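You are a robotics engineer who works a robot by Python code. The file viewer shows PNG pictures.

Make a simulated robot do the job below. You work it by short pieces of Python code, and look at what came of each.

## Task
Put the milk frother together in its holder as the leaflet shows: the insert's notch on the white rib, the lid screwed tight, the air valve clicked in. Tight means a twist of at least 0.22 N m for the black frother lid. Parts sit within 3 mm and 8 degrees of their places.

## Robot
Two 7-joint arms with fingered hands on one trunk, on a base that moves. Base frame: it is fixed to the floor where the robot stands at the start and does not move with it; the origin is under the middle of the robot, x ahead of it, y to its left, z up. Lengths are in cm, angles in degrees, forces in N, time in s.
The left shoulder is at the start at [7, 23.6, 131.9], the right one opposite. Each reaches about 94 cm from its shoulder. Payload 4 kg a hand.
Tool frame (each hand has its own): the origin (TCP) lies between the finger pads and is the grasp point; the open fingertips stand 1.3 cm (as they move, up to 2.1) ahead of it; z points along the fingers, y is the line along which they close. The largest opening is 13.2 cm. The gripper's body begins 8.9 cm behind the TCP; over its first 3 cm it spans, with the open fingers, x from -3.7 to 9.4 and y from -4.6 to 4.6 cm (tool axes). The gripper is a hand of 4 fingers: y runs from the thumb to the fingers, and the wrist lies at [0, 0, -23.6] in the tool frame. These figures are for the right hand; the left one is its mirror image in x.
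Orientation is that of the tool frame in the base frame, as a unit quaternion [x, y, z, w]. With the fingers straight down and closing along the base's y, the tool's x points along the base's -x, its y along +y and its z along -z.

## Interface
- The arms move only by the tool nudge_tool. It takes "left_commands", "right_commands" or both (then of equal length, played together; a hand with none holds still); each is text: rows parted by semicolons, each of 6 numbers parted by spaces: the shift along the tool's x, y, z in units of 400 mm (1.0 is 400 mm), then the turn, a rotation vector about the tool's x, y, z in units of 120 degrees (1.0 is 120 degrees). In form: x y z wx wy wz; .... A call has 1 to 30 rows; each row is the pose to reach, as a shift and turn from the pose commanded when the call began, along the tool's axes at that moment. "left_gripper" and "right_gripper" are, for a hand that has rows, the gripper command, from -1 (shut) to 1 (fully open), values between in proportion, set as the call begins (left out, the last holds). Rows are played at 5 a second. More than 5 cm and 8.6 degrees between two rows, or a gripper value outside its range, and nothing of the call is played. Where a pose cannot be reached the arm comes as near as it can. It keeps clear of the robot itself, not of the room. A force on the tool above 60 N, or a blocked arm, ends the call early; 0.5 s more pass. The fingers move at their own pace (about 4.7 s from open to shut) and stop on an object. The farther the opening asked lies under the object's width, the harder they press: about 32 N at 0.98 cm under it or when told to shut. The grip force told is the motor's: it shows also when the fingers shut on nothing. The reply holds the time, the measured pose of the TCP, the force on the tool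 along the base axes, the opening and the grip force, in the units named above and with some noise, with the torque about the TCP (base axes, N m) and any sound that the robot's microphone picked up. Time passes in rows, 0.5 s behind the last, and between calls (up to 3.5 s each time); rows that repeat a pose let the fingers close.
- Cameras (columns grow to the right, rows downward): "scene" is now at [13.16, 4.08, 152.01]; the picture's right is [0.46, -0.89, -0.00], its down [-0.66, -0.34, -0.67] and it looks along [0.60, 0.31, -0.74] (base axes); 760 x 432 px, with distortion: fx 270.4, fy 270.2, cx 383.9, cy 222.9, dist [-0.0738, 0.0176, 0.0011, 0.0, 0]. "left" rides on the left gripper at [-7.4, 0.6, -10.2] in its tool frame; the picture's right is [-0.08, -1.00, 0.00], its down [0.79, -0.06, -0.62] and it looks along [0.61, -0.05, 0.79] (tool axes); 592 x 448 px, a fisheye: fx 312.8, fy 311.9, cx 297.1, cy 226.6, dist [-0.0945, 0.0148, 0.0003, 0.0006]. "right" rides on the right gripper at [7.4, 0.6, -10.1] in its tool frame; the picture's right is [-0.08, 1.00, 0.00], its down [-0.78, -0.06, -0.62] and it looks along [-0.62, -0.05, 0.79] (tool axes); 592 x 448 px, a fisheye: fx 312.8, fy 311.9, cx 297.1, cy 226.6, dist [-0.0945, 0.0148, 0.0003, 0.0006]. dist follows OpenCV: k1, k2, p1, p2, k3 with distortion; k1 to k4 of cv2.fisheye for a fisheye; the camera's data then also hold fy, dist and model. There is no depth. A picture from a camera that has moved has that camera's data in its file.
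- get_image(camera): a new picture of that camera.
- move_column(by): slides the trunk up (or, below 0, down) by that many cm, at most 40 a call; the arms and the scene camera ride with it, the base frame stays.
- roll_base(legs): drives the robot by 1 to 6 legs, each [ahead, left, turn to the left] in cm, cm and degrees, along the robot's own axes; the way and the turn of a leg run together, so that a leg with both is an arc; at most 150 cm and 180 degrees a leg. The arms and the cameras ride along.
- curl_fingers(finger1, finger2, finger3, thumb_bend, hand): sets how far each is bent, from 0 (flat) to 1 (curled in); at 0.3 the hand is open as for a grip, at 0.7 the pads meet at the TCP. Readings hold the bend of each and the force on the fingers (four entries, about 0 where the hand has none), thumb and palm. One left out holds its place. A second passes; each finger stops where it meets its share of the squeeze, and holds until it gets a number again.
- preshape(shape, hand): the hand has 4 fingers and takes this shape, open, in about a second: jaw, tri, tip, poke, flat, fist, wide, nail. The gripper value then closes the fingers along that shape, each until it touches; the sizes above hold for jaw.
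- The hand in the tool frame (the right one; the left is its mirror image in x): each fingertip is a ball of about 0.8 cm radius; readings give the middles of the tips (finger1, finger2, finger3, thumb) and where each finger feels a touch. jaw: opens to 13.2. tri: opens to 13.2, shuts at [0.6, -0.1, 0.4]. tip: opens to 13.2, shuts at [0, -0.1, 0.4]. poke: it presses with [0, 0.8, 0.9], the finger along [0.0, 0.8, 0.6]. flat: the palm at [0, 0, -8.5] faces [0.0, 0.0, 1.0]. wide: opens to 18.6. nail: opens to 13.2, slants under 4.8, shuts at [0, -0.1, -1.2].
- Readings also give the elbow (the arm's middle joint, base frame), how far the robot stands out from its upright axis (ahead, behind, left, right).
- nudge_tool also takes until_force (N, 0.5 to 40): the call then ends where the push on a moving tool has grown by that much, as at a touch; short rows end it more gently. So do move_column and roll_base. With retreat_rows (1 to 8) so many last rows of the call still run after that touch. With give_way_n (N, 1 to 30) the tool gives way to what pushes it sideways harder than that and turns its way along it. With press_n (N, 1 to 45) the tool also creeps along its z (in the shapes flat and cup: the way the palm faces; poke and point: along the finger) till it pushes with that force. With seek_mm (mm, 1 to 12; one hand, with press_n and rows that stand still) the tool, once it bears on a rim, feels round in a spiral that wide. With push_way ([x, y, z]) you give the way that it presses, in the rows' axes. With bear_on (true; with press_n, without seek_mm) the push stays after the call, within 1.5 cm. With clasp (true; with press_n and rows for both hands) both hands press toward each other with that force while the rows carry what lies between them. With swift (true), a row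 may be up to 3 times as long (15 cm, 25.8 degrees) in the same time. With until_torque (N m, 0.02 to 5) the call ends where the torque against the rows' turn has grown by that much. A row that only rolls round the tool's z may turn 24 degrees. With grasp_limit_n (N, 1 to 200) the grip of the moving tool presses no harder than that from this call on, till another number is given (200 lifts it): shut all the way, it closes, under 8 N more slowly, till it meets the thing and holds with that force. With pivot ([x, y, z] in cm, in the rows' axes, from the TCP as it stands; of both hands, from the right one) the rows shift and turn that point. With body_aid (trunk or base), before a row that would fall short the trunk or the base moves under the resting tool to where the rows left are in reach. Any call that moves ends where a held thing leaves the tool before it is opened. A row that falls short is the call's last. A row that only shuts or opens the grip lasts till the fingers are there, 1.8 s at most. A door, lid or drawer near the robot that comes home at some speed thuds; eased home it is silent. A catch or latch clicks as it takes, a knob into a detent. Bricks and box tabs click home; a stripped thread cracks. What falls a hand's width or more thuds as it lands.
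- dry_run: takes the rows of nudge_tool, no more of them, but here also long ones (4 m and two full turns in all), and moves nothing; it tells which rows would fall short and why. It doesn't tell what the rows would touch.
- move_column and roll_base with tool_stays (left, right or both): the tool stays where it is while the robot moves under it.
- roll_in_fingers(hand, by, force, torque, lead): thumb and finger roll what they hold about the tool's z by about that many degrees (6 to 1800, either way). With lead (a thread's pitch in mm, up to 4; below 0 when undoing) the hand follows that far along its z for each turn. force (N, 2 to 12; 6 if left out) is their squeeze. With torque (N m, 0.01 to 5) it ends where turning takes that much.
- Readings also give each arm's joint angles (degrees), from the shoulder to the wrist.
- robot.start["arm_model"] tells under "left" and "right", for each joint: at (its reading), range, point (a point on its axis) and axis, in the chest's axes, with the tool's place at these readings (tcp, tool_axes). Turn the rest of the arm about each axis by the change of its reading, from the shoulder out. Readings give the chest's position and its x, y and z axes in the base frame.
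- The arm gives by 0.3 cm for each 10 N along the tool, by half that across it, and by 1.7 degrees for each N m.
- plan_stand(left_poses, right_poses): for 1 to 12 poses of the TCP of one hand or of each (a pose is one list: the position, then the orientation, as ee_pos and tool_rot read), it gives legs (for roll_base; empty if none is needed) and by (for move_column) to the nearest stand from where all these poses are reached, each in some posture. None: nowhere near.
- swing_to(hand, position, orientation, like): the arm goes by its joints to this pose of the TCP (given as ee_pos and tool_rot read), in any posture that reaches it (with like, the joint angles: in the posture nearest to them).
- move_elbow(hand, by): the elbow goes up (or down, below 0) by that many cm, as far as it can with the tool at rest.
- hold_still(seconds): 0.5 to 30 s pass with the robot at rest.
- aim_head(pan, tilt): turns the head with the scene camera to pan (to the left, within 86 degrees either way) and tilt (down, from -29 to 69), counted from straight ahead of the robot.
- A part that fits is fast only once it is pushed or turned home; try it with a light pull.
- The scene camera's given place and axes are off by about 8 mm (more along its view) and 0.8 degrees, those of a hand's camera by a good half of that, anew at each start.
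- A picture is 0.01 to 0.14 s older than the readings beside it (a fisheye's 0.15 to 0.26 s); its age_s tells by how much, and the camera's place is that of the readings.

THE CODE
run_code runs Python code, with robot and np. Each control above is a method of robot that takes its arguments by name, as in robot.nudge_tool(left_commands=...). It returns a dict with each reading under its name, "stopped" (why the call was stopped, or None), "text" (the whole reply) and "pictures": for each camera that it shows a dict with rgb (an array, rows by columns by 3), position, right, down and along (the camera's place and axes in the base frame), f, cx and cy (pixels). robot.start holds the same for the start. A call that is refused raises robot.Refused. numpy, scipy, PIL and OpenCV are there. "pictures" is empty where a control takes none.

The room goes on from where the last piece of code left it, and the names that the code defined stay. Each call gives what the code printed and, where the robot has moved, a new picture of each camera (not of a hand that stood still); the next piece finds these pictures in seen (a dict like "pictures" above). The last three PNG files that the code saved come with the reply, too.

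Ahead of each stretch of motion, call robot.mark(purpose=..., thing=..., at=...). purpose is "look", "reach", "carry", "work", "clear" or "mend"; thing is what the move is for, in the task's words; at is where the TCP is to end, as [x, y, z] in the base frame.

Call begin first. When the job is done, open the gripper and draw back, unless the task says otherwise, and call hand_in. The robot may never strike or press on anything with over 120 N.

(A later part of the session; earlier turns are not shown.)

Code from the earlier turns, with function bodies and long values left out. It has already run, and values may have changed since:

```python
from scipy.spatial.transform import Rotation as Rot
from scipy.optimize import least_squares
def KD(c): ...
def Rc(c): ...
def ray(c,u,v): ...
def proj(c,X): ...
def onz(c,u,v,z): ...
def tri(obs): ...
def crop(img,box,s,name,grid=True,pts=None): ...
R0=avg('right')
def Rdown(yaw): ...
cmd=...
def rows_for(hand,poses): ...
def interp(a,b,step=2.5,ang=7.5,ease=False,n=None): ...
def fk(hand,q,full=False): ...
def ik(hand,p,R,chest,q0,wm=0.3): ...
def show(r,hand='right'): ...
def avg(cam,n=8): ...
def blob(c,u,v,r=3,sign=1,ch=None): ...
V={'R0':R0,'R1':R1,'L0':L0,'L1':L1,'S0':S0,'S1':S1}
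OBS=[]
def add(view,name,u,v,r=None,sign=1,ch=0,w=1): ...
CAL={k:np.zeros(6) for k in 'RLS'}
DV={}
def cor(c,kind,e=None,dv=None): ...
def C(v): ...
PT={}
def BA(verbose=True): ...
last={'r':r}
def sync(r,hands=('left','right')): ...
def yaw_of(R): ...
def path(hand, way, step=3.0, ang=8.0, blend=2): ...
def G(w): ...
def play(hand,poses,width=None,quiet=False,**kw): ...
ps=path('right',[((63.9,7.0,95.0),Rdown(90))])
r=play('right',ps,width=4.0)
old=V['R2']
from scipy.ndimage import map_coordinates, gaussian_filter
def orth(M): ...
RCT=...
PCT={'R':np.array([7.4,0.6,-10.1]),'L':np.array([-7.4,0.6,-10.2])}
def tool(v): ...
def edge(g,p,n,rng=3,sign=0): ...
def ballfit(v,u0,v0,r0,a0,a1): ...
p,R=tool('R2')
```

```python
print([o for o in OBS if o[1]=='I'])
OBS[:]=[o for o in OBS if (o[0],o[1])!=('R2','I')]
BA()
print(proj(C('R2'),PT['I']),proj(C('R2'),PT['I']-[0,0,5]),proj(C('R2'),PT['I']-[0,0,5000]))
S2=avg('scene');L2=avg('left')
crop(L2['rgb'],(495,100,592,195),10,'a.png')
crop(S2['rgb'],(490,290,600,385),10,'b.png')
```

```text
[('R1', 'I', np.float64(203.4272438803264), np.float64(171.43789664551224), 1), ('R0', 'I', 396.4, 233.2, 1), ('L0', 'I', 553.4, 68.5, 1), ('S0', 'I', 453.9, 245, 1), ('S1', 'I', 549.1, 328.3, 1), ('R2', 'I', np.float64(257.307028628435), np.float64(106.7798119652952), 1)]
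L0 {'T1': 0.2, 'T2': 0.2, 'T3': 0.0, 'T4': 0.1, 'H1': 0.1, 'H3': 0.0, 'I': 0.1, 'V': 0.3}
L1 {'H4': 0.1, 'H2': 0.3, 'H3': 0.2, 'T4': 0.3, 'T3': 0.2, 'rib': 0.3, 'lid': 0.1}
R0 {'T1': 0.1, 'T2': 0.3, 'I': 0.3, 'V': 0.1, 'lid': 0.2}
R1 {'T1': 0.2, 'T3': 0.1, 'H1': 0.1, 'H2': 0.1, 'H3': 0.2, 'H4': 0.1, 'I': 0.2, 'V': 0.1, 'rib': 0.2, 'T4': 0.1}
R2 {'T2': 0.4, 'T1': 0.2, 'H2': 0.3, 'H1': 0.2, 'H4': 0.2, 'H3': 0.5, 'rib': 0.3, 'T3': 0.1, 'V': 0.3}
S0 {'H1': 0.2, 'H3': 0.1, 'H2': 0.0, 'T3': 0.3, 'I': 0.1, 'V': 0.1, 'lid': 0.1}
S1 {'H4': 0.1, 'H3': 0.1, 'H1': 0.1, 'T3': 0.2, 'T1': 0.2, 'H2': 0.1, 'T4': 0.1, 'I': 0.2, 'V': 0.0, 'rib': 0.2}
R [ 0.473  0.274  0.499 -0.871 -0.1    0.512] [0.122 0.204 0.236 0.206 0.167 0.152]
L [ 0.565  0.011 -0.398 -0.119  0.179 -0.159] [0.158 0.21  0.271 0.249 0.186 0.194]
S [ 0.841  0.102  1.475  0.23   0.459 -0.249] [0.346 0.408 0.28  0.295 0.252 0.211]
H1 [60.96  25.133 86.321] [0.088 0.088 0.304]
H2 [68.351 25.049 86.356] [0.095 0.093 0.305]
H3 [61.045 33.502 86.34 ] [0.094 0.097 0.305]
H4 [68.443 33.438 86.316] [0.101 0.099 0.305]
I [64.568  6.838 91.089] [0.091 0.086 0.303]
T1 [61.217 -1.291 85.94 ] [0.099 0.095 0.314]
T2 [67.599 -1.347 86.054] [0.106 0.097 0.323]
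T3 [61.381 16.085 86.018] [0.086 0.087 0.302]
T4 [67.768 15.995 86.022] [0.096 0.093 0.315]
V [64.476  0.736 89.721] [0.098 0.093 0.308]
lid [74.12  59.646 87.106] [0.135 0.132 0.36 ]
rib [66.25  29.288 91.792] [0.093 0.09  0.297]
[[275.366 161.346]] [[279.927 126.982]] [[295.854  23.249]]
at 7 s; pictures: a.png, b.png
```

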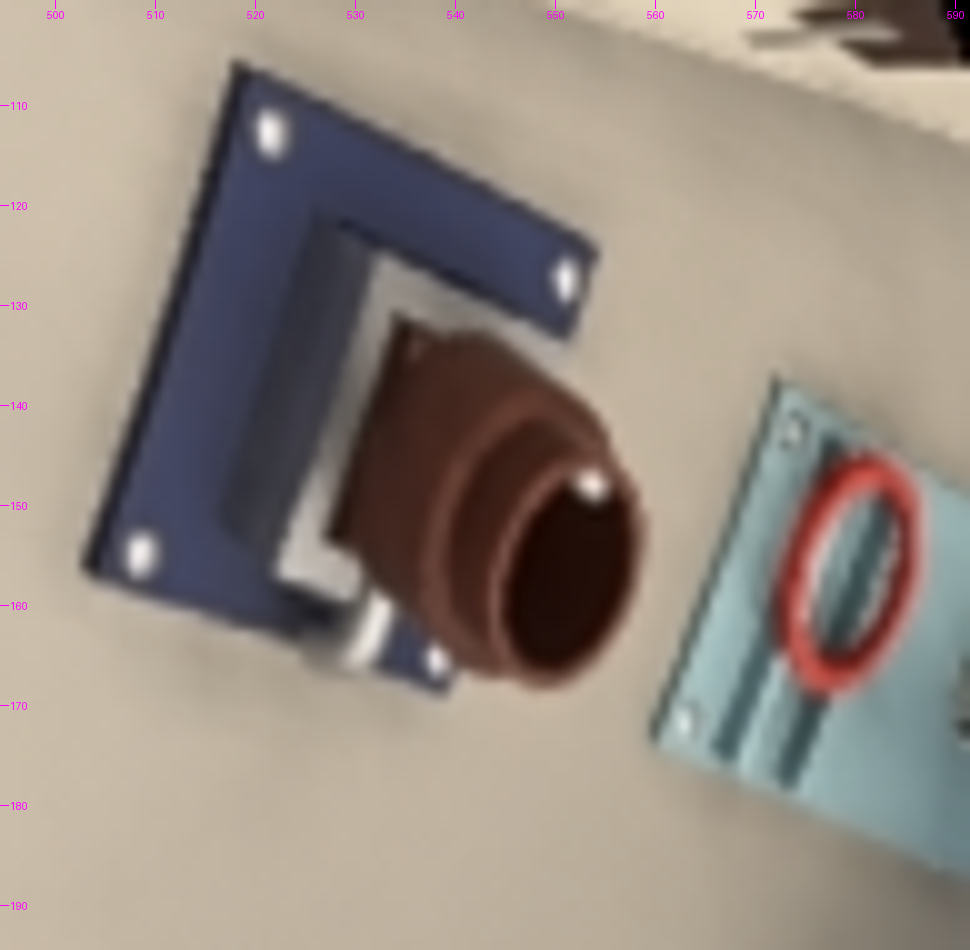

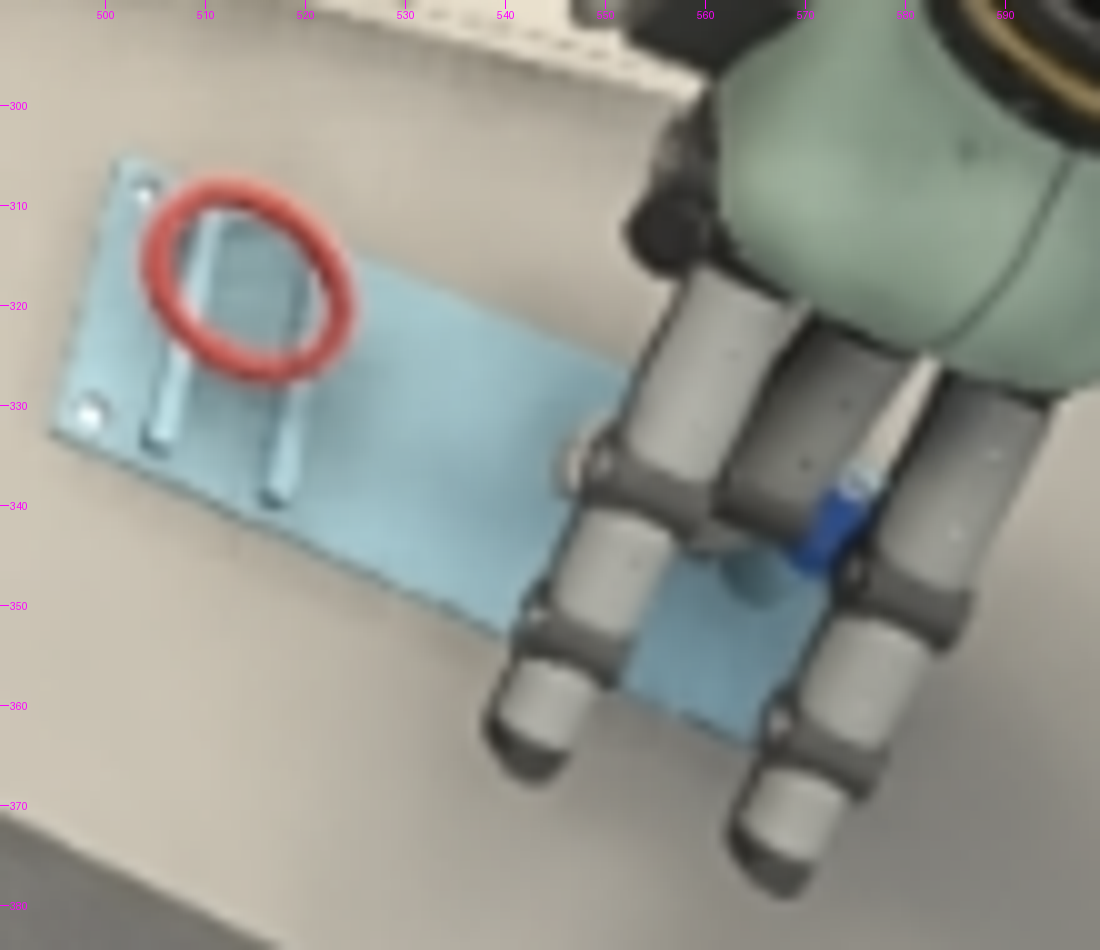

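```python
TIPS=[('R',np.array([0,2.75,.66]),352.68,186.28),('R',np.array([0,-3.01,.35]),216.7,198.94)]
def camtool(k,e=None):
    c=dict(V[k+'0']); c['position']=PCT[k]; c['right'],c['down'],c['along']=RCT[k].T; return cor(c,k,e)
def BA(verbose=True):
    names=sorted({o[1] for o in OBS if sum(p[1]==o[1] for p in OBS)>1}); views=sorted({o[0] for o in OBS if o[1] in names})
    X0=np.array([tri([(cor(V[o[0]],o[0][0]),o[2],o[3]) for o in OBS if o[1]==n])[0] for n in names])
    ob={v:[o for o in OBS if o[0]==v and o[1] in names] for v in views}
    def un(x):
        return {k:x[6*i:6*i+6] for i,k in enumerate('RLS')},{v:x[18+6*i:24+6*i] for i,v in enumerate(views)},x[18+6*len(views):].reshape(-1,3)
    def f(x,rep=False):
        E,D,X=un(x); out=[]
        for v in views:
            c=cor(V[v],v[0],E[v[0]],D[v]); o=ob[v]
            e=proj(c,X[[names.index(a[1]) for a in o]])-np.array([a[2:4] for a in o])
            if rep: print(v,{a[1]:round(float(np.hypot(*b)),1) for a,b in zip(o,e)},D[v].round(2))
            out+=list((e*np.array([a[4] for a in o])[:,None]).ravel()/0.3)
            out+=list(D[v]/np.array([.05,.05,.05,.1,.1,.1]))
        for k,p,u,v in TIPS:
            e=proj(camtool(k,E[k]),p)[0]-[u,v]
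            if rep: print('tip',k,e)
            out+=list(e/1.0)
        for k in 'RLS': out+=list(E[k]/(np.array([.3,.3,.4,.35,.35,.35])*(2 if k=='S' else 1.3)))
        return np.array(out)
    s=least_squares(f,np.r_[np.zeros(18+6*len(views)),X0.ravel()],loss='soft_l1',f_scale=2)
    E,D,X=un(s.x); CAL.update(E);DV.update(D);PT.update(dict(zip(names,X)))
    sd=un(np.sqrt(np.diag(np.linalg.inv(s.jac.T@s.jac))))
    if verbose:
        f(s.x,True)
        for k in 'RLS': print(k,E[k],sd[0][k])
        for n,x,e in zip(names,X,sd[2]): print(n,x,e)
BA()
c=C('R2'); zt=PT['I'][2]
print('top',onz(c,257.2,106.7,zt),'stem dia',np.linalg.norm(onz(c,244.3,107,zt)-onz(c,270.3,106.5,zt)),'hole',np.linalg.norm(onz(c,252.8,107,zt)-onz(c,261.3,106.5,zt)))
def circfit(P2):
    P2=np.array(P2)[:,:2]; s=least_squares(lambda x:np.hypot(*(P2-x[:2]).T)-x[2],np.r_[P2.mean(0),1.5],loss='soft_l1',f_scale=.02); return s.x,np.std(s.fun)
disc=[(267,61.7),(278,63.7),(287,69.5),(293,79),(294.3,87),(292.5,95),(280,109),(272,113),(238,92),(238.5,83),(242.5,73.5),(250,66.7),(258,63)]
for z in (zt-5.2,zt-4.8,zt-4.4):
    x,e=circfit([onz(c,u,v,z) for u,v in disc]); N=np.array([onz(c,u,v,z)[:2]-x[:2] for u,v in ((290,101),(285,96.5),(277.5,104.3),(281.3,108))])
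    print(z,x,e,np.degrees(np.arctan2(N[:,1],N[:,0])),np.hypot(*N.T),np.linalg.norm(N[0]-N[3]),np.linalg.norm(N[1]-N[2]))
```

```text
L0 {'T1': 0.2, 'T2': 0.2, 'T3': 0.0, 'T4': 0.1, 'H1': 0.1, 'H3': 0.1, 'I': 0.1, 'V': 0.3} [ 0.01  0.   -0.02  0.03  0.06  0.02]
L1 {'H4': 0.1, 'H2': 0.2, 'H3': 0.2, 'T4': 0.3, 'T3': 0.1, 'rib': 0.3, 'lid': 0.1} [-0.01  0.    0.01 -0.04 -0.05 -0.03]
R0 {'T1': 0.1, 'T2': 0.2, 'I': 0.3, 'V': 0.1, 'lid': 0.2} [ 0.    0.01  0.   -0.04 -0.03  0.06]
R1 {'T1': 0.2, 'T3': 0.1, 'H1': 0.1, 'H2': 0.1, 'H3': 0.2, 'H4': 0.1, 'I': 0.2, 'V': 0.1, 'rib': 0.2, 'T4': 0.1} [ 0.    0.01 -0.02 -0.04  0.01  0.01]
R2 {'T2': 0.3, 'T1': 0.2, 'H2': 0.3, 'H1': 0.2, 'H4': 0.2, 'H3': 0.6, 'rib': 0.2, 'T3': 0.1, 'V': 0.3} [ 0.01 -0.02  0.03  0.05  0.04 -0.02]
S0 {'H1': 0.2, 'H3': 0.1, 'H2': 0.0, 'T3': 0.4, 'I': 0.1, 'V': 0.0, 'lid': 0.1} [ 0.   -0.   -0.    0.01  0.02 -0.02]
S1 {'H4': 0.0, 'H3': 0.1, 'H1': 0.1, 'T3': 0.2, 'T1': 0.2, 'H2': 0.1, 'T4': 0.1, 'I': 0.2, 'V': 0.0, 'rib': 0.2} [ 0.    0.    0.01  0.   -0.01  0.01]
tip R [ 0.097 -0.92 ]
tip R [-0.316  0.997]
R [ 0.395  0.503  0.118 -0.991 -0.051  0.497] [0.051 0.053 0.108 0.166 0.144 0.156]
L [ 0.618  0.26  -0.801 -0.186  0.189 -0.209] [0.164 0.2   0.215 0.291 0.202 0.203]
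S [ 0.843 -0.057  1.097  0.352  0.478 -0.306] [0.336 0.394 0.198 0.286 0.248 0.214]
H1 [60.994 25.102 86.801] [0.078 0.086 0.151]
H2 [68.39  25.026 86.836] [0.083 0.091 0.152]
H3 [61.072 33.471 86.828] [0.09  0.098 0.155]
H4 [68.475 33.418 86.804] [0.095 0.102 0.157]
I [64.616  6.807 91.552] [0.071 0.074 0.153]
T1 [61.275 -1.324 86.396] [0.073 0.077 0.162]
T2 [67.652 -1.373 86.516] [0.082 0.082 0.181]
T3 [61.424 16.052 86.488] [0.069 0.08  0.143]
T4 [67.812 15.971 86.498] [0.078 0.088 0.167]
V [64.531  0.7   90.179] [0.069 0.073 0.156]
lid [74.126 59.626 87.635] [0.145 0.138 0.213]
rib [66.284 29.264 92.267] [0.084 0.09  0.143]
top [65.121  3.789 91.552] stem dia 1.214472214449834 hole 0.39758388680410545
86.35222232575146 [65.217  4.034  1.765] 0.019172978604458085 [142.292 146.415 115.933 118.168] [1.774 1.347 1.37  1.718] 0.731792858847026 0.7147403527088523
86.75222232575146 [65.171  3.946  1.728] 0.018768311353273733 [142.293 146.417 115.935 118.17 ] [1.737 1.319 1.342 1.682] 0.7164614867959312 0.6997662379237335
87.15222232575145 [65.124  3.857  1.691] 0.018363769553519423 [142.295 146.419 115.937 118.172] [1.7   1.291 1.313 1.646] 0.701130114744837 0.6847921231386062
at 7 s; pictures: none, as the robot has not moved
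```

```python
def circ(x,y,z,r,a=None):
    a=np.radians(np.arange(0,360,10) if a is None else np.array(a,float)); return np.c_[x+r*np.cos(a),y+r*np.sin(a),np.full(len(a),z)]
def manfit(items,x0):
    # items: view, pixel list ; circle x,y,z,r
    def f(x): return np.concatenate([np.hypot(*(np.array([onz(C(v),*p,x[2]) for p in ps])[:,:2]-x[:2]).T)-x[3] for v,ps in items])
    s=least_squares(f,x0); return s.x,np.std(s.fun)
def px(box,s,L): return [(box[0]+x/s-.5,box[1]+y/s-.5) for x,y in L]
b1=(320,105);b2=(245,285);bl=(495,100)
inner=[('R1',px(b1,11,[(630,512),(700,530),(745,625),(725,690),(660,745),(540,735),(480,645),(520,555)])),
       ('R2',px(b2,10,[(590,803),(700,820),(750,860),(700,905),(590,920),(490,903),(500,815)])),
       ('L1',px(bl,10,[(510,600),(550,672),(600,645),(635,550),(545,505),(520,545)]))]
print('inner',manfit(inner,[64.7,29.3,92.3,1.8]))
outer=[('R1',px(b1,11,[(630,475),(540,495),(470,560),(445,640),(600,785),(700,755),(790,620)])),
       ('R2',px(b2,10,[(590,778),(397,860),(787,850),(590,935),(480,795),(700,790)])),
       ('L1',px(bl,10,[(492,600),(540,692),(648,550),(515,515),(620,640)]))]
print('outer',manfit(outer,[64.7,29.3,92.3,2.1]))
sh=[('R1',px(b1,11,[(610,395),(500,425),(420,520),(700,415),(790,560)])),
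    ('R2',px(b2,10,[(590,655),(355,765),(830,755),(450,683),(730,680)])),
    ('L1',px(bl,10,[(428,570),(450,480),(490,420),(540,395),(490,682)]))]
print('shoulder',manfit(sh,[64.7,29.3,91,2.5]))
fl=px(b1,11,[(690,540),(670,590),(620,625),(530,640),(490,630)])
for z in (88.6,89,89.4,89.8): print(z,np.hypot(*(np.array([onz(C('R1'),*p,z) for p in fl])[:,:2]-[64.72,29.27]).T))
rg=[('R2',px((180,155),6,[(545,233),(365,380),(740,385),(560,533),(420,270),(680,275),(420,485),(695,485)])),
    ('R1',px((150,110),9,[(955,340),(820,465),(1103,465),(965,598),(860,380),(1060,380),(865,555),(1065,555)])),
    ('L0',px((340,0),5,[(820,103),(775,160),(850,258),(895,200),(790,220),(875,135)]))]
print('ring top',manfit(rg,[66,13,87.5,2.3]))
```

```text
inner (array([64.766, 29.255, 92.431,  1.591]), np.float64(0.04157832641792903))
outer (array([64.782, 29.257, 92.391,  2.034]), np.float64(0.055888133522903234))
shoulder (array([64.749, 29.274, 91.204,  2.453]), np.float64(0.06431977792600255))
88.6 [1.977 2.145 2.133 2.09  2.055]
89 [1.812 1.933 1.902 1.893 1.896]
89.4 [1.662 1.726 1.671 1.703 1.751]
89.8 [1.53  1.525 1.44  1.524 1.625]
ring top (array([65.968, 13.439, 87.65 ,  2.282]), np.float64(0.04055169320548757))
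at 7 s; pictures: none, as the robot has not moved
```

```python
BODY=np.array([64.77,29.26])
cmd['right']=tool('R2')
robot.mark(purpose='reach',thing='insert',at=[65.07,3.8,91.25])
ps=path('right',[((65.07,3.8,93.3),Rdown(90)),((65.07,3.8,91.25),Rdown(90))],step=1.2)
r=play('right',ps,width=2.4)
```

```text
t 9.1 stopped None
  ee_pos [64.95, 3.76, 91.23]
  tool_rot [-0.706, 0.708, 0.0, 0.0]
  ft_force [1.2, 0.1, 0.7]
  ft_torque [0.01, -0.01, -0.02]
  width 2.54
  grasp_force 0.0
  finger forces [0.0, 0.0, 0.0, 0.1, 0.0, 0.0]
  fingertips [[2.31, 9.98, -0.94], [0.01, 1.99, 0.46], [-2.29, 10.14, -1.14], [0.09, -2.26, 0.29]]
  joint angles [102.4, 37.1, -125.9, 101.5, -60.3, 4.1, -27.5]
  chest [13.57, 26.72, 131.84] [13.08, 26.63, -0.0]
  yaw 89.84 z axis [  0.    0.  -57.3]
  * right joints allow a turn about the tool's z of [200.0, -150.0]
at 9 s; pictures: scene, right
```

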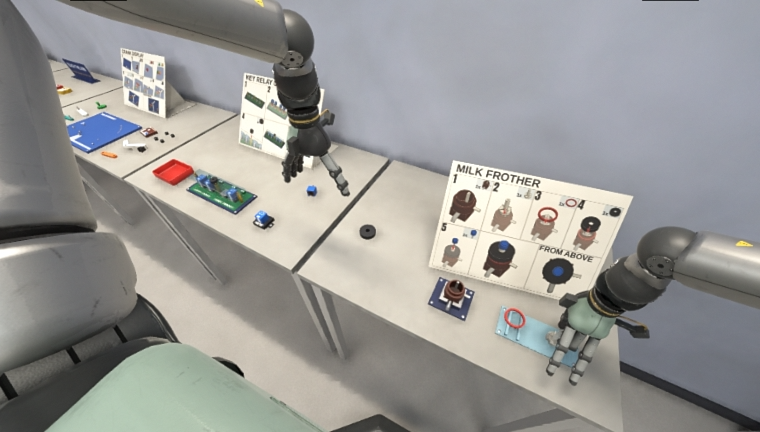

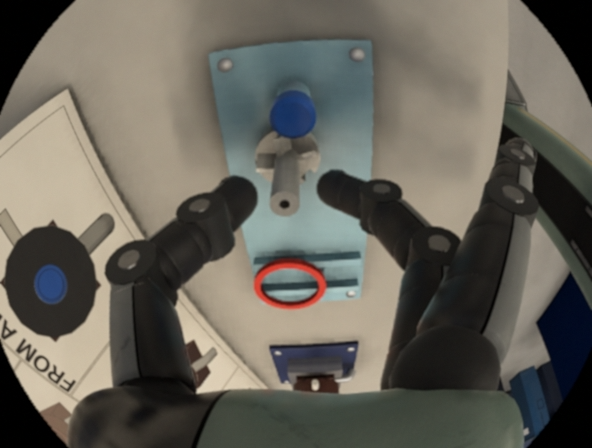

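```python
V['R3']=avg('right',10); p,R=tool('R3'); print(p,yaw_of(R))
tips=np.array(r['right_fingertips'])
crop(V['R3']['rgb']*1.2,(200,100,380,260),6,'a.png',pts=list(proj(C('R3'),circ(65.12,3.8,91.55,.6)))+list(proj(camtool('R'),tips[[1,3]]))+list(proj(C('R3'),circ(65.12,3.8,87.15,1.69))))
```

```text
[65.004  3.821 91.249] 89.80385127141534
at 9 s; pictures: a.png
```

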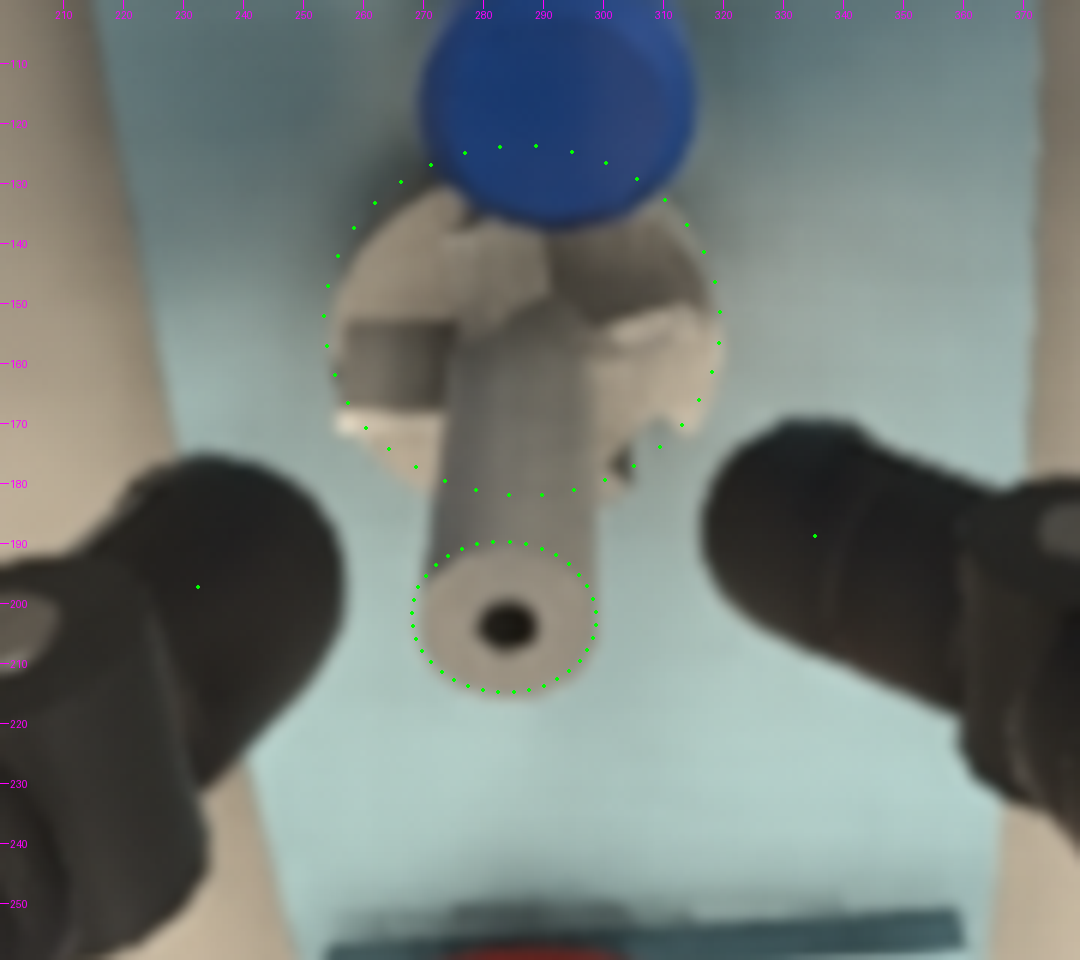

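```python
def auto(v,names,r=5,w=.6):
    for n in names:
        u=proj(C(v),PT[n])[0]; d=np.linalg.norm(PT[n]-C(v)['position'])
        if 4<u[0]<588 and 4<u[1]<444: add(v,n,u[0],u[1],max(2.5,0.42/d*312),ch=0,w=w)
add('R2','I2',257,106.6,6,-1);add('R3','I2',284,203.7,7,-1)
auto('R3',['T1','T2','T3','H1','H2'])
for t,g in ((tips[1],(335,188,18.5,120,260)),(tips[3],(235,197,21.5,-85,35))):
    b=ballfit('R3',*g); print(b); TIPS.append(('R',t,b[0][0],b[0][1]))
BA()
print(R.inv().apply(PT['I2']-p))
```

```text
moved R3 T1 355.83719881372366 52.46364717131422 358.3194382197747 53.733055348525106
(array([334.621, 187.976,  18.19 ]), np.float64(0.15742077093291001))
(array([235.604, 197.518,  21.668]), np.float64(0.1541363985876046))
L0 {'T1': 0.2, 'T2': 0.1, 'T3': 0.1, 'T4': 0.1, 'H1': 0.1, 'H3': 0.1, 'I': 0.1, 'V': 0.3} [ 0.01  0.01 -0.02  0.02  0.05  0.04]
L1 {'H4': 0.1, 'H2': 0.3, 'H3': 0.2, 'T4': 0.3, 'T3': 0.1, 'rib': 0.3, 'lid': 0.1} [-0.   -0.    0.01 -0.03 -0.04 -0.05]
R0 {'T1': 0.1, 'T2': 0.1, 'I': 0.3, 'V': 0.1, 'lid': 0.3} [ 0.01  0.01  0.01 -0.05 -0.04  0.08]
R1 {'T1': 0.2, 'T3': 0.1, 'H1': 0.1, 'H2': 0.2, 'H3': 0.2, 'H4': 0.1, 'I': 0.2, 'V': 0.1, 'rib': 0.1, 'T4': 0.1} [-0.    0.03 -0.03 -0.06 -0.03  0.03]
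R2 {'T2': 0.6, 'T1': 0.5, 'H2': 0.3, 'H1': 0.2, 'H4': 0.2, 'H3': 0.7, 'rib': 0.2, 'T3': 0.1, 'V': 0.2, 'I2': 0.1} [ 0.03 -0.    0.03  0.04  0.04  0.05]
R3 {'I2': 0.1, 'T1': 0.4, 'T2': 0.3, 'T3': 0.1, 'H1': 0.3, 'H2': 0.2} [-0.01 -0.02  0.01  0.02  0.04 -0.16]
S0 {'H1': 0.2, 'H3': 0.1, 'H2': 0.1, 'T3': 0.4, 'I': 0.1, 'V': 0.0, 'lid': 0.1} [ 0.   -0.   -0.    0.    0.01 -0.02]
S1 {'H4': 0.0, 'H3': 0.1, 'H1': 0.1, 'T3': 0.2, 'T1': 0.2, 'H2': 0.1, 'T4': 0.1, 'I': 0.2, 'V': 0.0, 'rib': 0.2} [ 0.    0.    0.01  0.   -0.    0.01]
tip R [-0.006 -1.097]
tip R [0.563 0.724]
tip R [0.722 0.586]
tip R [-2.295 -0.411]
R [ 0.381  0.508  0.02  -1.051 -0.049  0.508] [0.043 0.041 0.099 0.151 0.132 0.152]
L [ 0.621  0.289 -0.902 -0.197  0.19  -0.115] [0.159 0.196 0.213 0.288 0.199 0.195]
S [ 0.83  -0.092  1.001  0.386  0.517 -0.287] [0.335 0.394 0.194 0.283 0.246 0.211]
H1 [61.001 25.069 86.939] [0.069 0.079 0.13 ]
H2 [68.4   24.984 86.96 ] [0.072 0.084 0.133]
H3 [61.085 33.435 86.953] [0.084 0.091 0.137]
H4 [68.487 33.379 86.929] [0.088 0.094 0.14 ]
I [64.587  6.78  91.701] [0.059 0.066 0.134]
I2 [65.099  3.758 91.677] [0.049 0.077 0.131]
T1 [61.229 -1.335 86.576] [0.057 0.064 0.136]
T2 [67.582 -1.386 86.693] [0.063 0.067 0.154]
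T3 [61.419 16.015 86.618] [0.056 0.072 0.12 ]
T4 [67.802 15.931 86.639] [0.067 0.081 0.148]
V [64.5    0.674 90.33 ] [0.054 0.064 0.136]
lid [74.16  59.597 87.771] [0.14  0.131 0.191]
rib [66.29  29.225 92.388] [0.077 0.083 0.127]
[ 0.064 -0.096 -0.428]
at 9 s; pictures: none, as the robot has not moved
```

```python
robot.mark(purpose='reach',thing='insert',at=[65.07,3.8,91.25])
r=play('right',[cmd['right']]*3,width=0,grasp_limit_n=9)
```

```text
t 11.2 stopped None
  ee_pos [64.95, 3.77, 91.22]
  tool_rot [-0.706, 0.708, -0.001, -0.001]
  ft_force [0.0, -1.2, -0.3]
  ft_torque [0.0, 0.0, 0.0]
  width 0.8
  grasp_force 8.6
  finger forces [0.0, 7.3, 0.0, 0.0, 7.8, 0.1]
  fingertips [[2.37, 8.65, 0.17], [-0.02, 1.01, 0.47], [-2.29, 8.53, 0.11], [-0.04, -1.42, 0.27]]
  joint angles [102.4, 37.1, -125.9, 101.5, -60.3, 4.1, -27.5]
  chest [13.57, 26.72, 131.84] [13.08, 26.63, -0.0]
  yaw 89.84 z axis [ -0.     -0.162 -57.3  ]
  * left_mean force [-0.13, -0.05, 0.01]
  * right_mean force [0.06, 0.05, -0.04]
  * right_touch [None, [-0.24, 0.53, 0.52], None, [-0.12, -0.69, 0.26]]
  * right joints allow a turn about the tool's z of [200.0, -150.0]
at 11 s; pictures: scene, right
```

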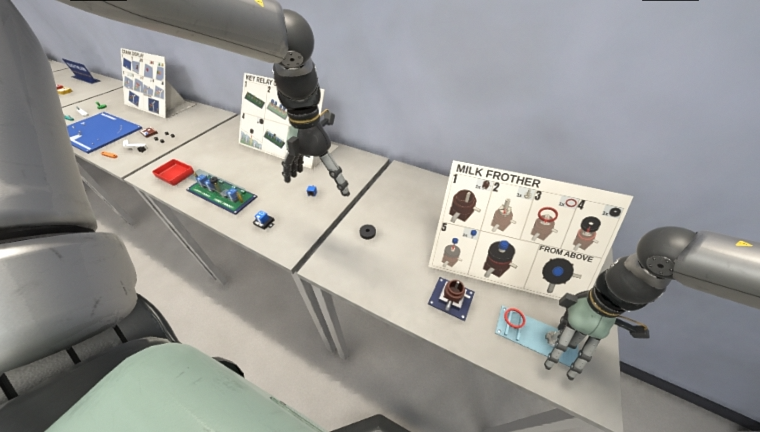

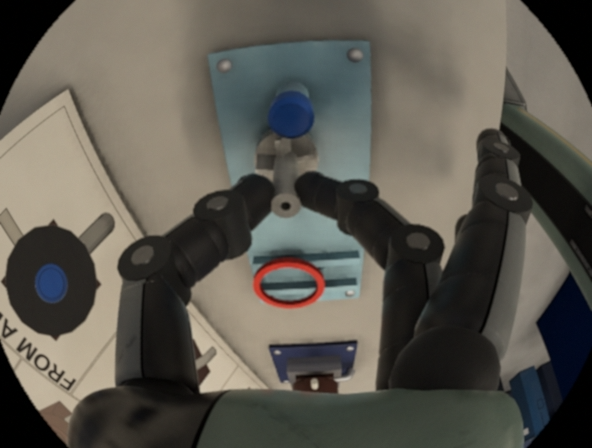

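```python
V['R4']=avg('right',10); p,R=tool('R4'); print(p,yaw_of(R))
tips=np.array(r['right_fingertips'])
print(blob(V['R4'],284,203.7,7,-1),blob(V['R3'],284,203.7,7,-1))
crop(V['R4']['rgb']*1.2,(200,100,380,260),6,'a.png',pts=list(proj(C('R4'),circ(*PT['I2'],.6)))+list(proj(camtool('R'),tips[[1,3]]))+list(proj(C('R4'),circ(*PT['I2'][:2],87.3,1.65))))
```

```text
[65.001  3.82  91.238] 89.8044987605974
(np.float64(285.33104715850584), np.float64(205.6585139395047)) (np.float64(284.249908453283), np.float64(203.85583504690004))
at 11 s; pictures: a.png
```

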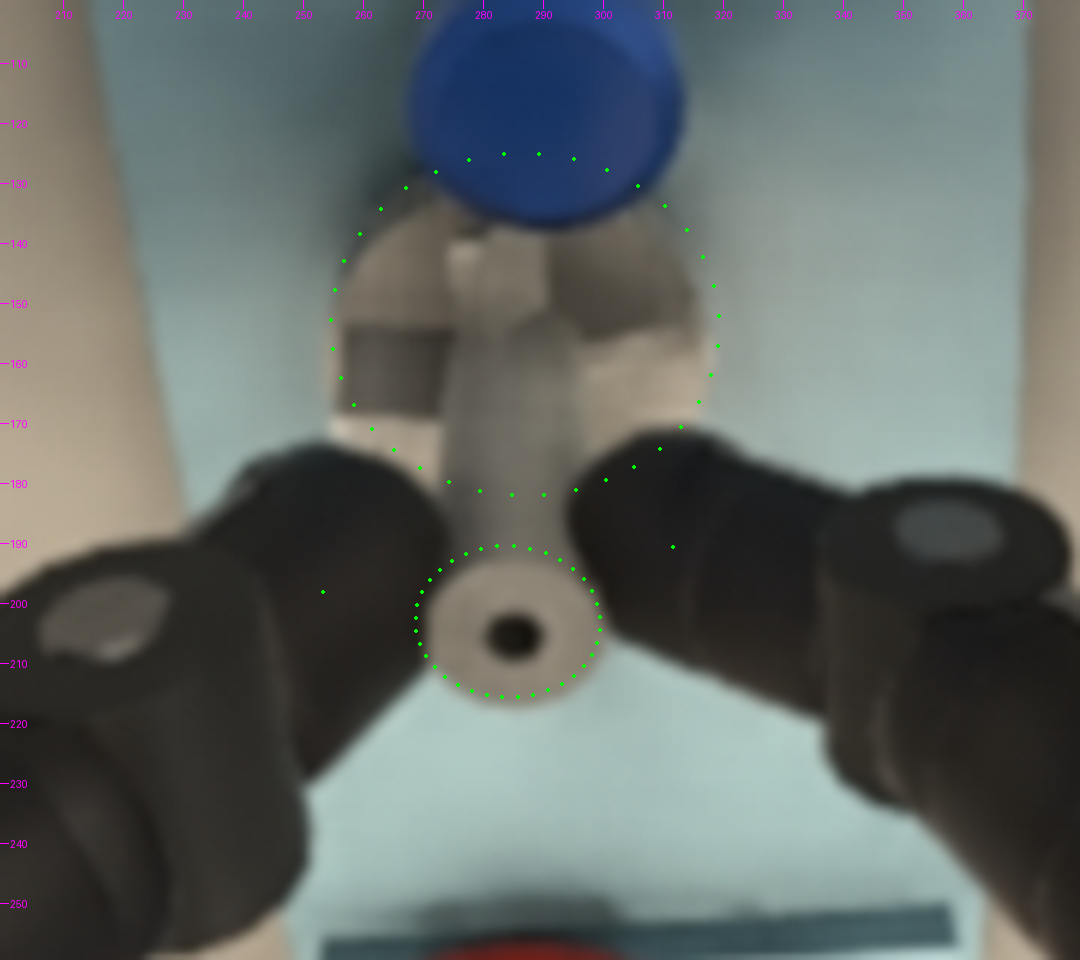

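```python
print(manfit(inner,[64.7,29.3,92.3,1.8]),manfit(outer,[64.7,29.3,92.3,1.8]))
cmd['right']=(np.array([65.04,3.81,91.25]),Rdown(89.9))
robot.mark(purpose='carry',thing='insert',at=[64.8,29.25,94.4])
ps=path('right',[((65.04,3.81,94.5),Rdown(89.9)),((65,12,99.2),Rdown(50)),((64.83,29.28,98.4),Rdown(-41))],step=2.5,ang=8.2)
print(len(ps))
r=play('right',ps)
```

```text
(array([64.771, 29.22 , 92.554,  1.592]), np.float64(0.04351256803524307)) (array([64.787, 29.22 , 92.514,  2.036]), np.float64(0.05781206695818695))
20
t 15.7 stopped None
  ee_pos [64.64, 29.23, 98.29]
  tool_rot [0.348, 0.937, 0.003, -0.001]
  ft_force [1.1, -0.4, 0.0]
  ft_torque [0.0, 0.03, 0.06]
  width 0.81
  grasp_force 9.8
  finger forces [0.0, 7.8, 0.0, 0.1, 8.1, 0.0]
  fingertips [[2.28, 7.75, 0.37], [-0.02, 1.01, 0.47], [-2.33, 7.82, 0.39], [-0.01, -1.28, 0.32]]
  joint angles [102.7, 4.3, -111.5, 88.1, -69.5, 13.0, 124.8]
  chest [13.51, 27.02, 131.91] [13.07, 26.63, -0.0]
  yaw -40.75 z axis [  0.012   0.362 -57.299]
  * right_touch [None, [-0.18, 0.5, 0.48], None, [-0.09, -0.6, 0.36]]
  * right joints allow a turn about the tool's z of [50.0, -320.0]
at 16 s; pictures: scene, right
```

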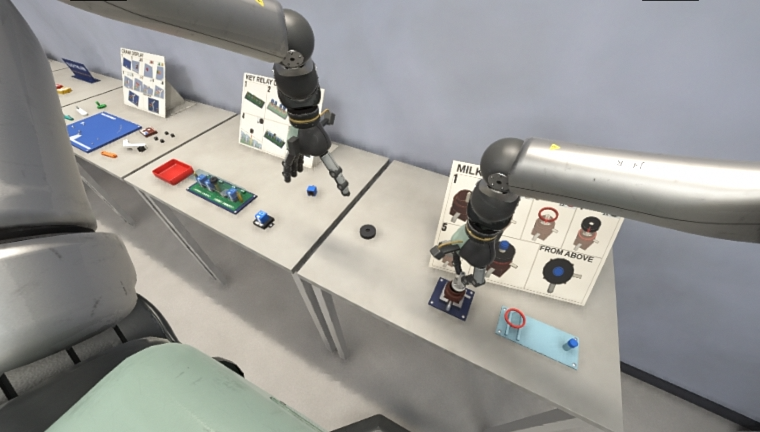

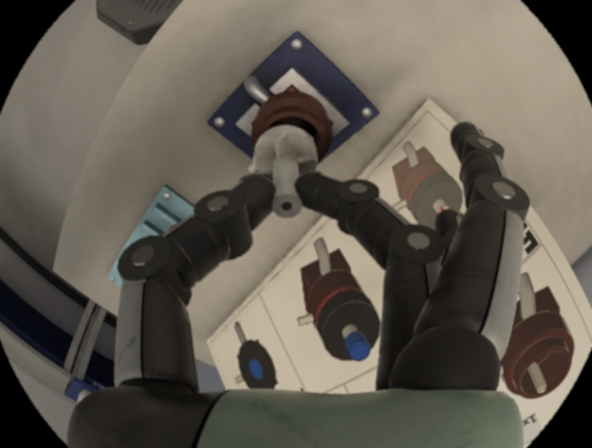

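```python
V['R5']=avg('right',12); V['L5']=avg('left',12); V['S5']=avg('scene',4); p,R=tool('R5'); print(p,yaw_of(R))
crop(V['R5']['rgb']*1.3,(190,50,390,230),6,'a.png',pts=list(proj(C('R5'),circ(64.78,29.22,92.5,1.81)))+list(proj(C('R5'),[PT[k] for k in ('H1','H2','H3','H4','rib')])))
crop(V['L5']['rgb'],(495,100,592,195),10,'b.png')
crop(V['S5']['rgb'],(410,245,500,330),10,'c.png')
```

```text
[64.629 29.364 98.377] -40.72949100467795
at 16 s; pictures: a.png, b.png, c.png
```

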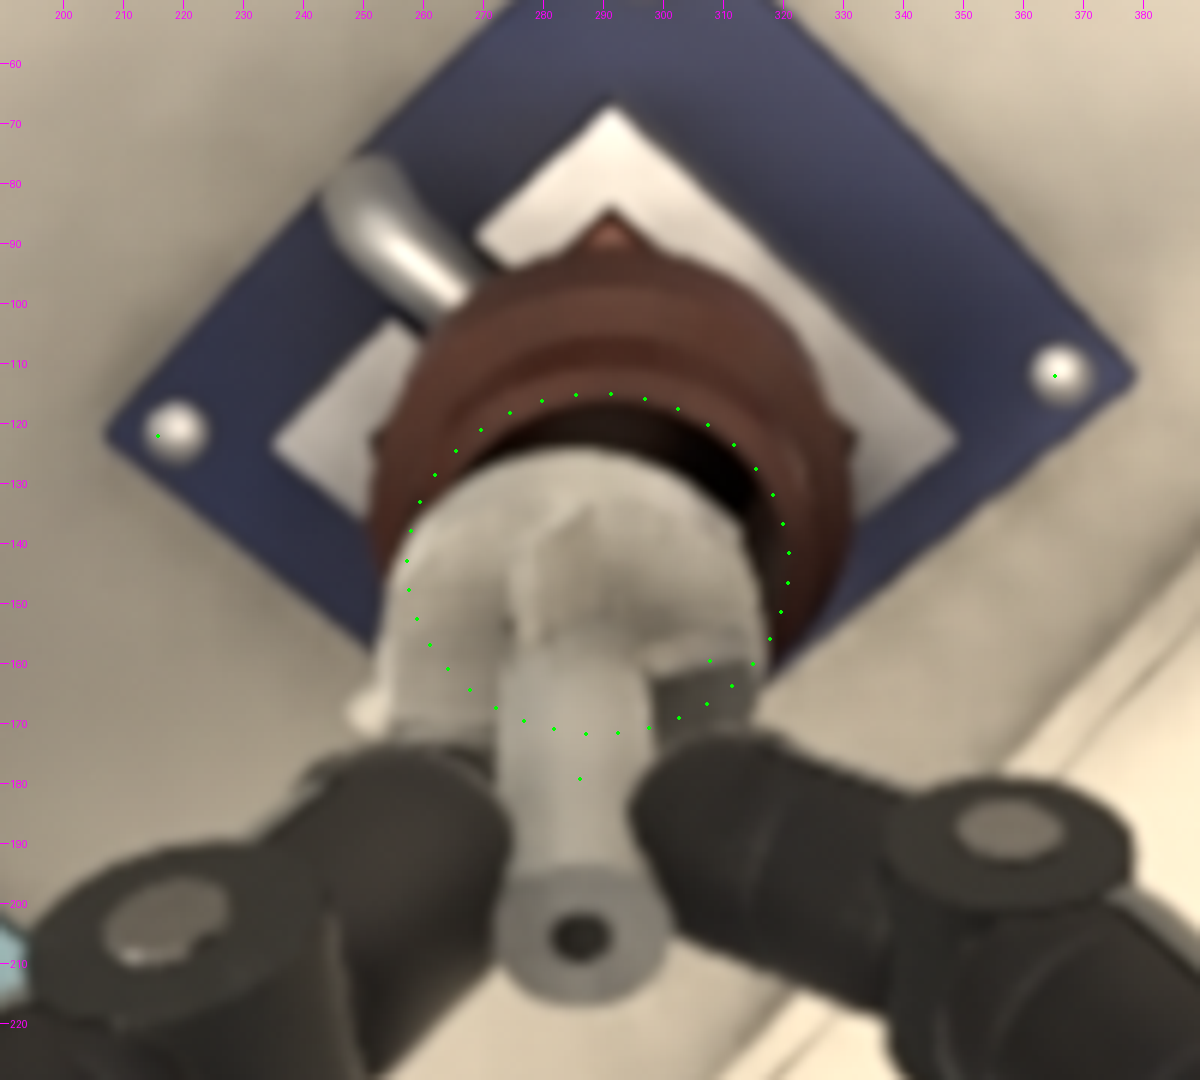

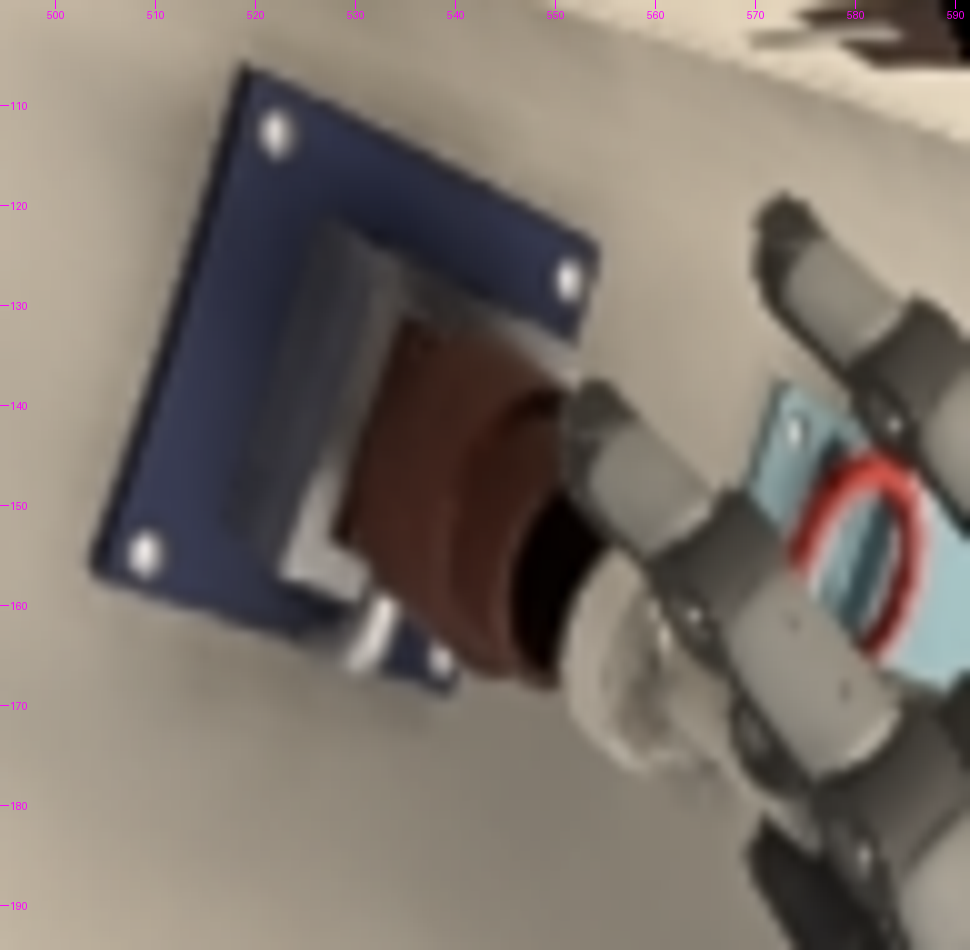

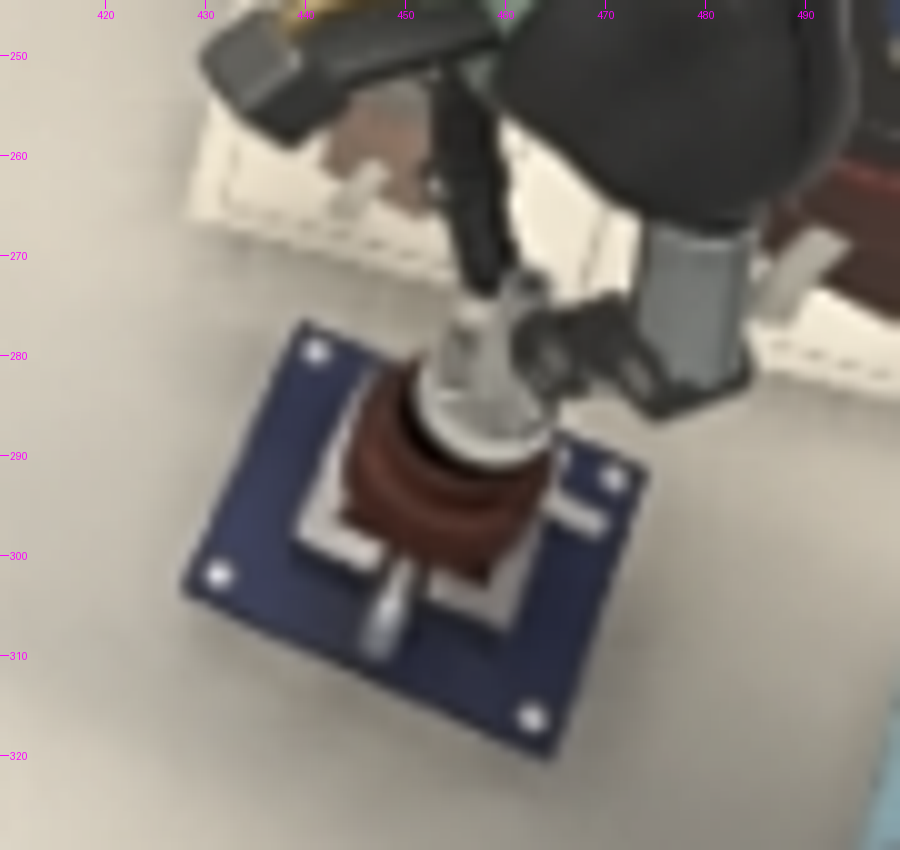

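```python
import inspect
SDV=np.array([.12,.12,.12,.15,.15,.15])
def BA(verbose=True):
    names=sorted({o[1] for o in OBS if sum(p[1]==o[1] for p in OBS)>1}); views=sorted({o[0] for o in OBS if o[1] in names})
    X0=np.array([tri([(cor(V[o[0]],o[0][0]),o[2],o[3]) for o in OBS if o[1]==n])[0] for n in names])
    ob={v:[o for o in OBS if o[0]==v and o[1] in names] for v in views}
    def un(x):
        return {k:x[6*i:6*i+6] for i,k in enumerate('RLS')},{v:x[18+6*i:24+6*i] for i,v in enumerate(views)},x[18+6*len(views):].reshape(-1,3)
    def f(x,rep=False):
        E,D,X=un(x); out=[]
        for v in views:
            c=cor(V[v],v[0],E[v[0]],D[v]); o=ob[v]
            e=proj(c,X[[names.index(a[1]) for a in o]])-np.array([a[2:4] for a in o])
            if rep: print(v,{a[1]:round(float(np.hypot(*b)),1) for a,b in zip(o,e)},(Rc(V[v])@D[v][:3]).round(2),D[v][3:].round(2))
            out+=list((e*np.array([a[4] for a in o])[:,None]).ravel()/0.3)
            out+=list(D[v]/SDV)
        for k,p,u,v in TIPS:
            e=proj(camtool(k,E[k]),p)[0]-[u,v]
            if rep: print('tip',k,e)
            out+=list(e/1.0)
        for k in 'RLS': out+=list(E[k]/(np.array([.3,.3,.4,.35,.35,.35])*(2 if k=='S' else 1.3)))
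        for g in ('H','T'):
            z=X[[names.index(g+i) for i in '1234'],2]; out+=list((z-z.mean())/.01)
        return np.array(out)
    s=least_squares(f,np.r_[CAL['R'],CAL['L'],CAL['S'],np.zeros(6*len(views)),X0.ravel()],loss='soft_l1',f_scale=2)
    E,D,X=un(s.x); CAL.update(E);DV.update(D);PT.update(dict(zip(names,X)))
    if verbose:
        f(s.x,True)
        for k in 'RLS': print(k,E[k])
        for n,x in zip(names,X): print(n,x)
def toolc(v):
    c=C(v); ct=camtool(v[0]); R=Rc(c)@Rc(ct).T; return c['position']-R@ct['position'],Rot.from_matrix(R)
add('R5','H1',218.9,121.3,w=.7);add('R5','H4',366.2,111.7,w=.7);add('R5','H3',297,44,6,w=.7)
for n,u,v in (('H4',522,112.8),('H2',551.2,127.5),('H3',508.9,155)): add('L5',n,u,v,2.5)
add('L5','T4',574,142.5)
for n,u,v in (('H4',441,279.6),('H3',431.3,301.9),('H1',462.7,316.2),('T3',499.2,331.2),('T1',573.6,364.6)): add('S5',n,u,v,1.8)
BA()
a=manfit(inner,[64.7,29.3,92.3,1.8]);b=manfit(outer,[64.7,29.3,92.3,1.8]);print(a,b)
p,R=toolc('R5');print('tool',p,yaw_of(R),R.apply([0,0,1]));p3,R3=toolc('R3');print(R3.inv().apply(PT['I2']-p3),p3[2]-PT['T1'][2])
```

```text
L0 {'T1': 0.2, 'T2': 0.3, 'T3': 0.0, 'T4': 0.1, 'H1': 0.0, 'H3': 0.1, 'I': 0.0, 'V': 0.4} [-0.01 -0.04  0.07] [-0.    0.08  0.04]
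L1 {'H4': 0.1, 'H2': 0.3, 'H3': 0.1, 'T4': 0.2, 'T3': 0.2, 'rib': 0.2, 'lid': 0.0} [-0.    0.01 -0.03] [-0.05 -0.06 -0.06]
L5 {'H4': 0.0, 'H2': 0.2, 'H3': 0.0, 'T4': 0.1} [ 0.02 -0.01  0.  ] [0.02 0.01 0.  ]
R0 {'T1': 0.2, 'T2': 0.2, 'I': 0.3, 'V': 0.1, 'lid': 0.2} [ 0.04 -0.    0.01] [-0.07 -0.08  0.11]
R1 {'T1': 0.2, 'T3': 0.1, 'H1': 0.1, 'H2': 0.1, 'H3': 0.1, 'H4': 0.0, 'I': 0.1, 'V': 0.2, 'rib': 0.2, 'T4': 0.1} [0.02 0.04 0.06] [-0.07  0.01  0.04]
R2 {'T2': 0.6, 'T1': 0.4, 'H2': 0.2, 'H1': 0.2, 'H4': 0.2, 'H3': 0.6, 'rib': 0.3, 'T3': 0.2, 'V': 0.3, 'I2': 0.1} [-0.04  0.05 -0.11] [0.05 0.05 0.08]
R3 {'I2': 0.1, 'T1': 0.4, 'T2': 0.3, 'T3': 0.1, 'H1': 0.1, 'H2': 0.2} [ 0.01 -0.03 -0.1 ] [ 0.03  0.05 -0.19]
R5 {'H1': 0.3, 'H4': 0.2, 'H3': 0.1} [-0.08 -0.    0.1 ] [ 0.01 -0.05  0.  ]
S0 {'H1': 0.2, 'H3': 0.1, 'H2': 0.1, 'T3': 0.4, 'I': 0.1, 'V': 0.0, 'lid': 0.1} [ 0.   -0.03  0.02] [-0.01  0.05 -0.04]
S1 {'H4': 0.1, 'H3': 0.1, 'H1': 0.1, 'T3': 0.2, 'T1': 0.2, 'H2': 0.1, 'T4': 0.1, 'I': 0.2, 'V': 0.0, 'rib': 0.2} [ 0.02  0.01 -0.02] [ 0.01 -0.01  0.  ]
S5 {'H4': 0.0, 'H3': 0.0, 'H1': 0.2, 'T3': 0.1, 'T1': 0.0} [ 0.01  0.01 -0.01] [ 0.01 -0.01  0.03]
tip R [-0.091 -0.886]
tip R [0.986 0.669]
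tip R [0.698 0.75 ]
tip R [-1.922 -0.44 ]
R [ 0.384  0.552 -0.03  -0.861 -0.076  0.419]
L [ 0.451  0.216 -0.908 -0.304  0.201 -0.167]
S [ 0.691 -0.187  0.872  0.265  0.504 -0.323]
H1 [60.978 25.14  86.761]
H2 [68.398 25.063 86.764]
H3 [61.049 33.539 86.763]
H4 [68.469 33.475 86.761]
I [64.608  6.771 91.56 ]
I2 [65.108  3.766 91.563]
T1 [61.224 -1.382 86.458]
T2 [67.642 -1.428 86.461]
T3 [61.402 16.045 86.459]
T4 [67.821 15.962 86.459]
V [64.511  0.652 90.204]
lid [74.155 59.765 87.523]
rib [66.288 29.32  92.235]
(array([64.765, 29.307, 92.397,  1.595]), np.float64(0.041864427875664925)) (array([64.781, 29.309, 92.359,  2.04 ]), np.float64(0.054206304410688744))
tool [64.54  29.354 98.478] -40.76536972890058 [-0.     0.006 -1.   ]
[ 0.027 -0.102 -0.415] 4.689854133712501
at 16 s; pictures: none, as the robot has not moved
```

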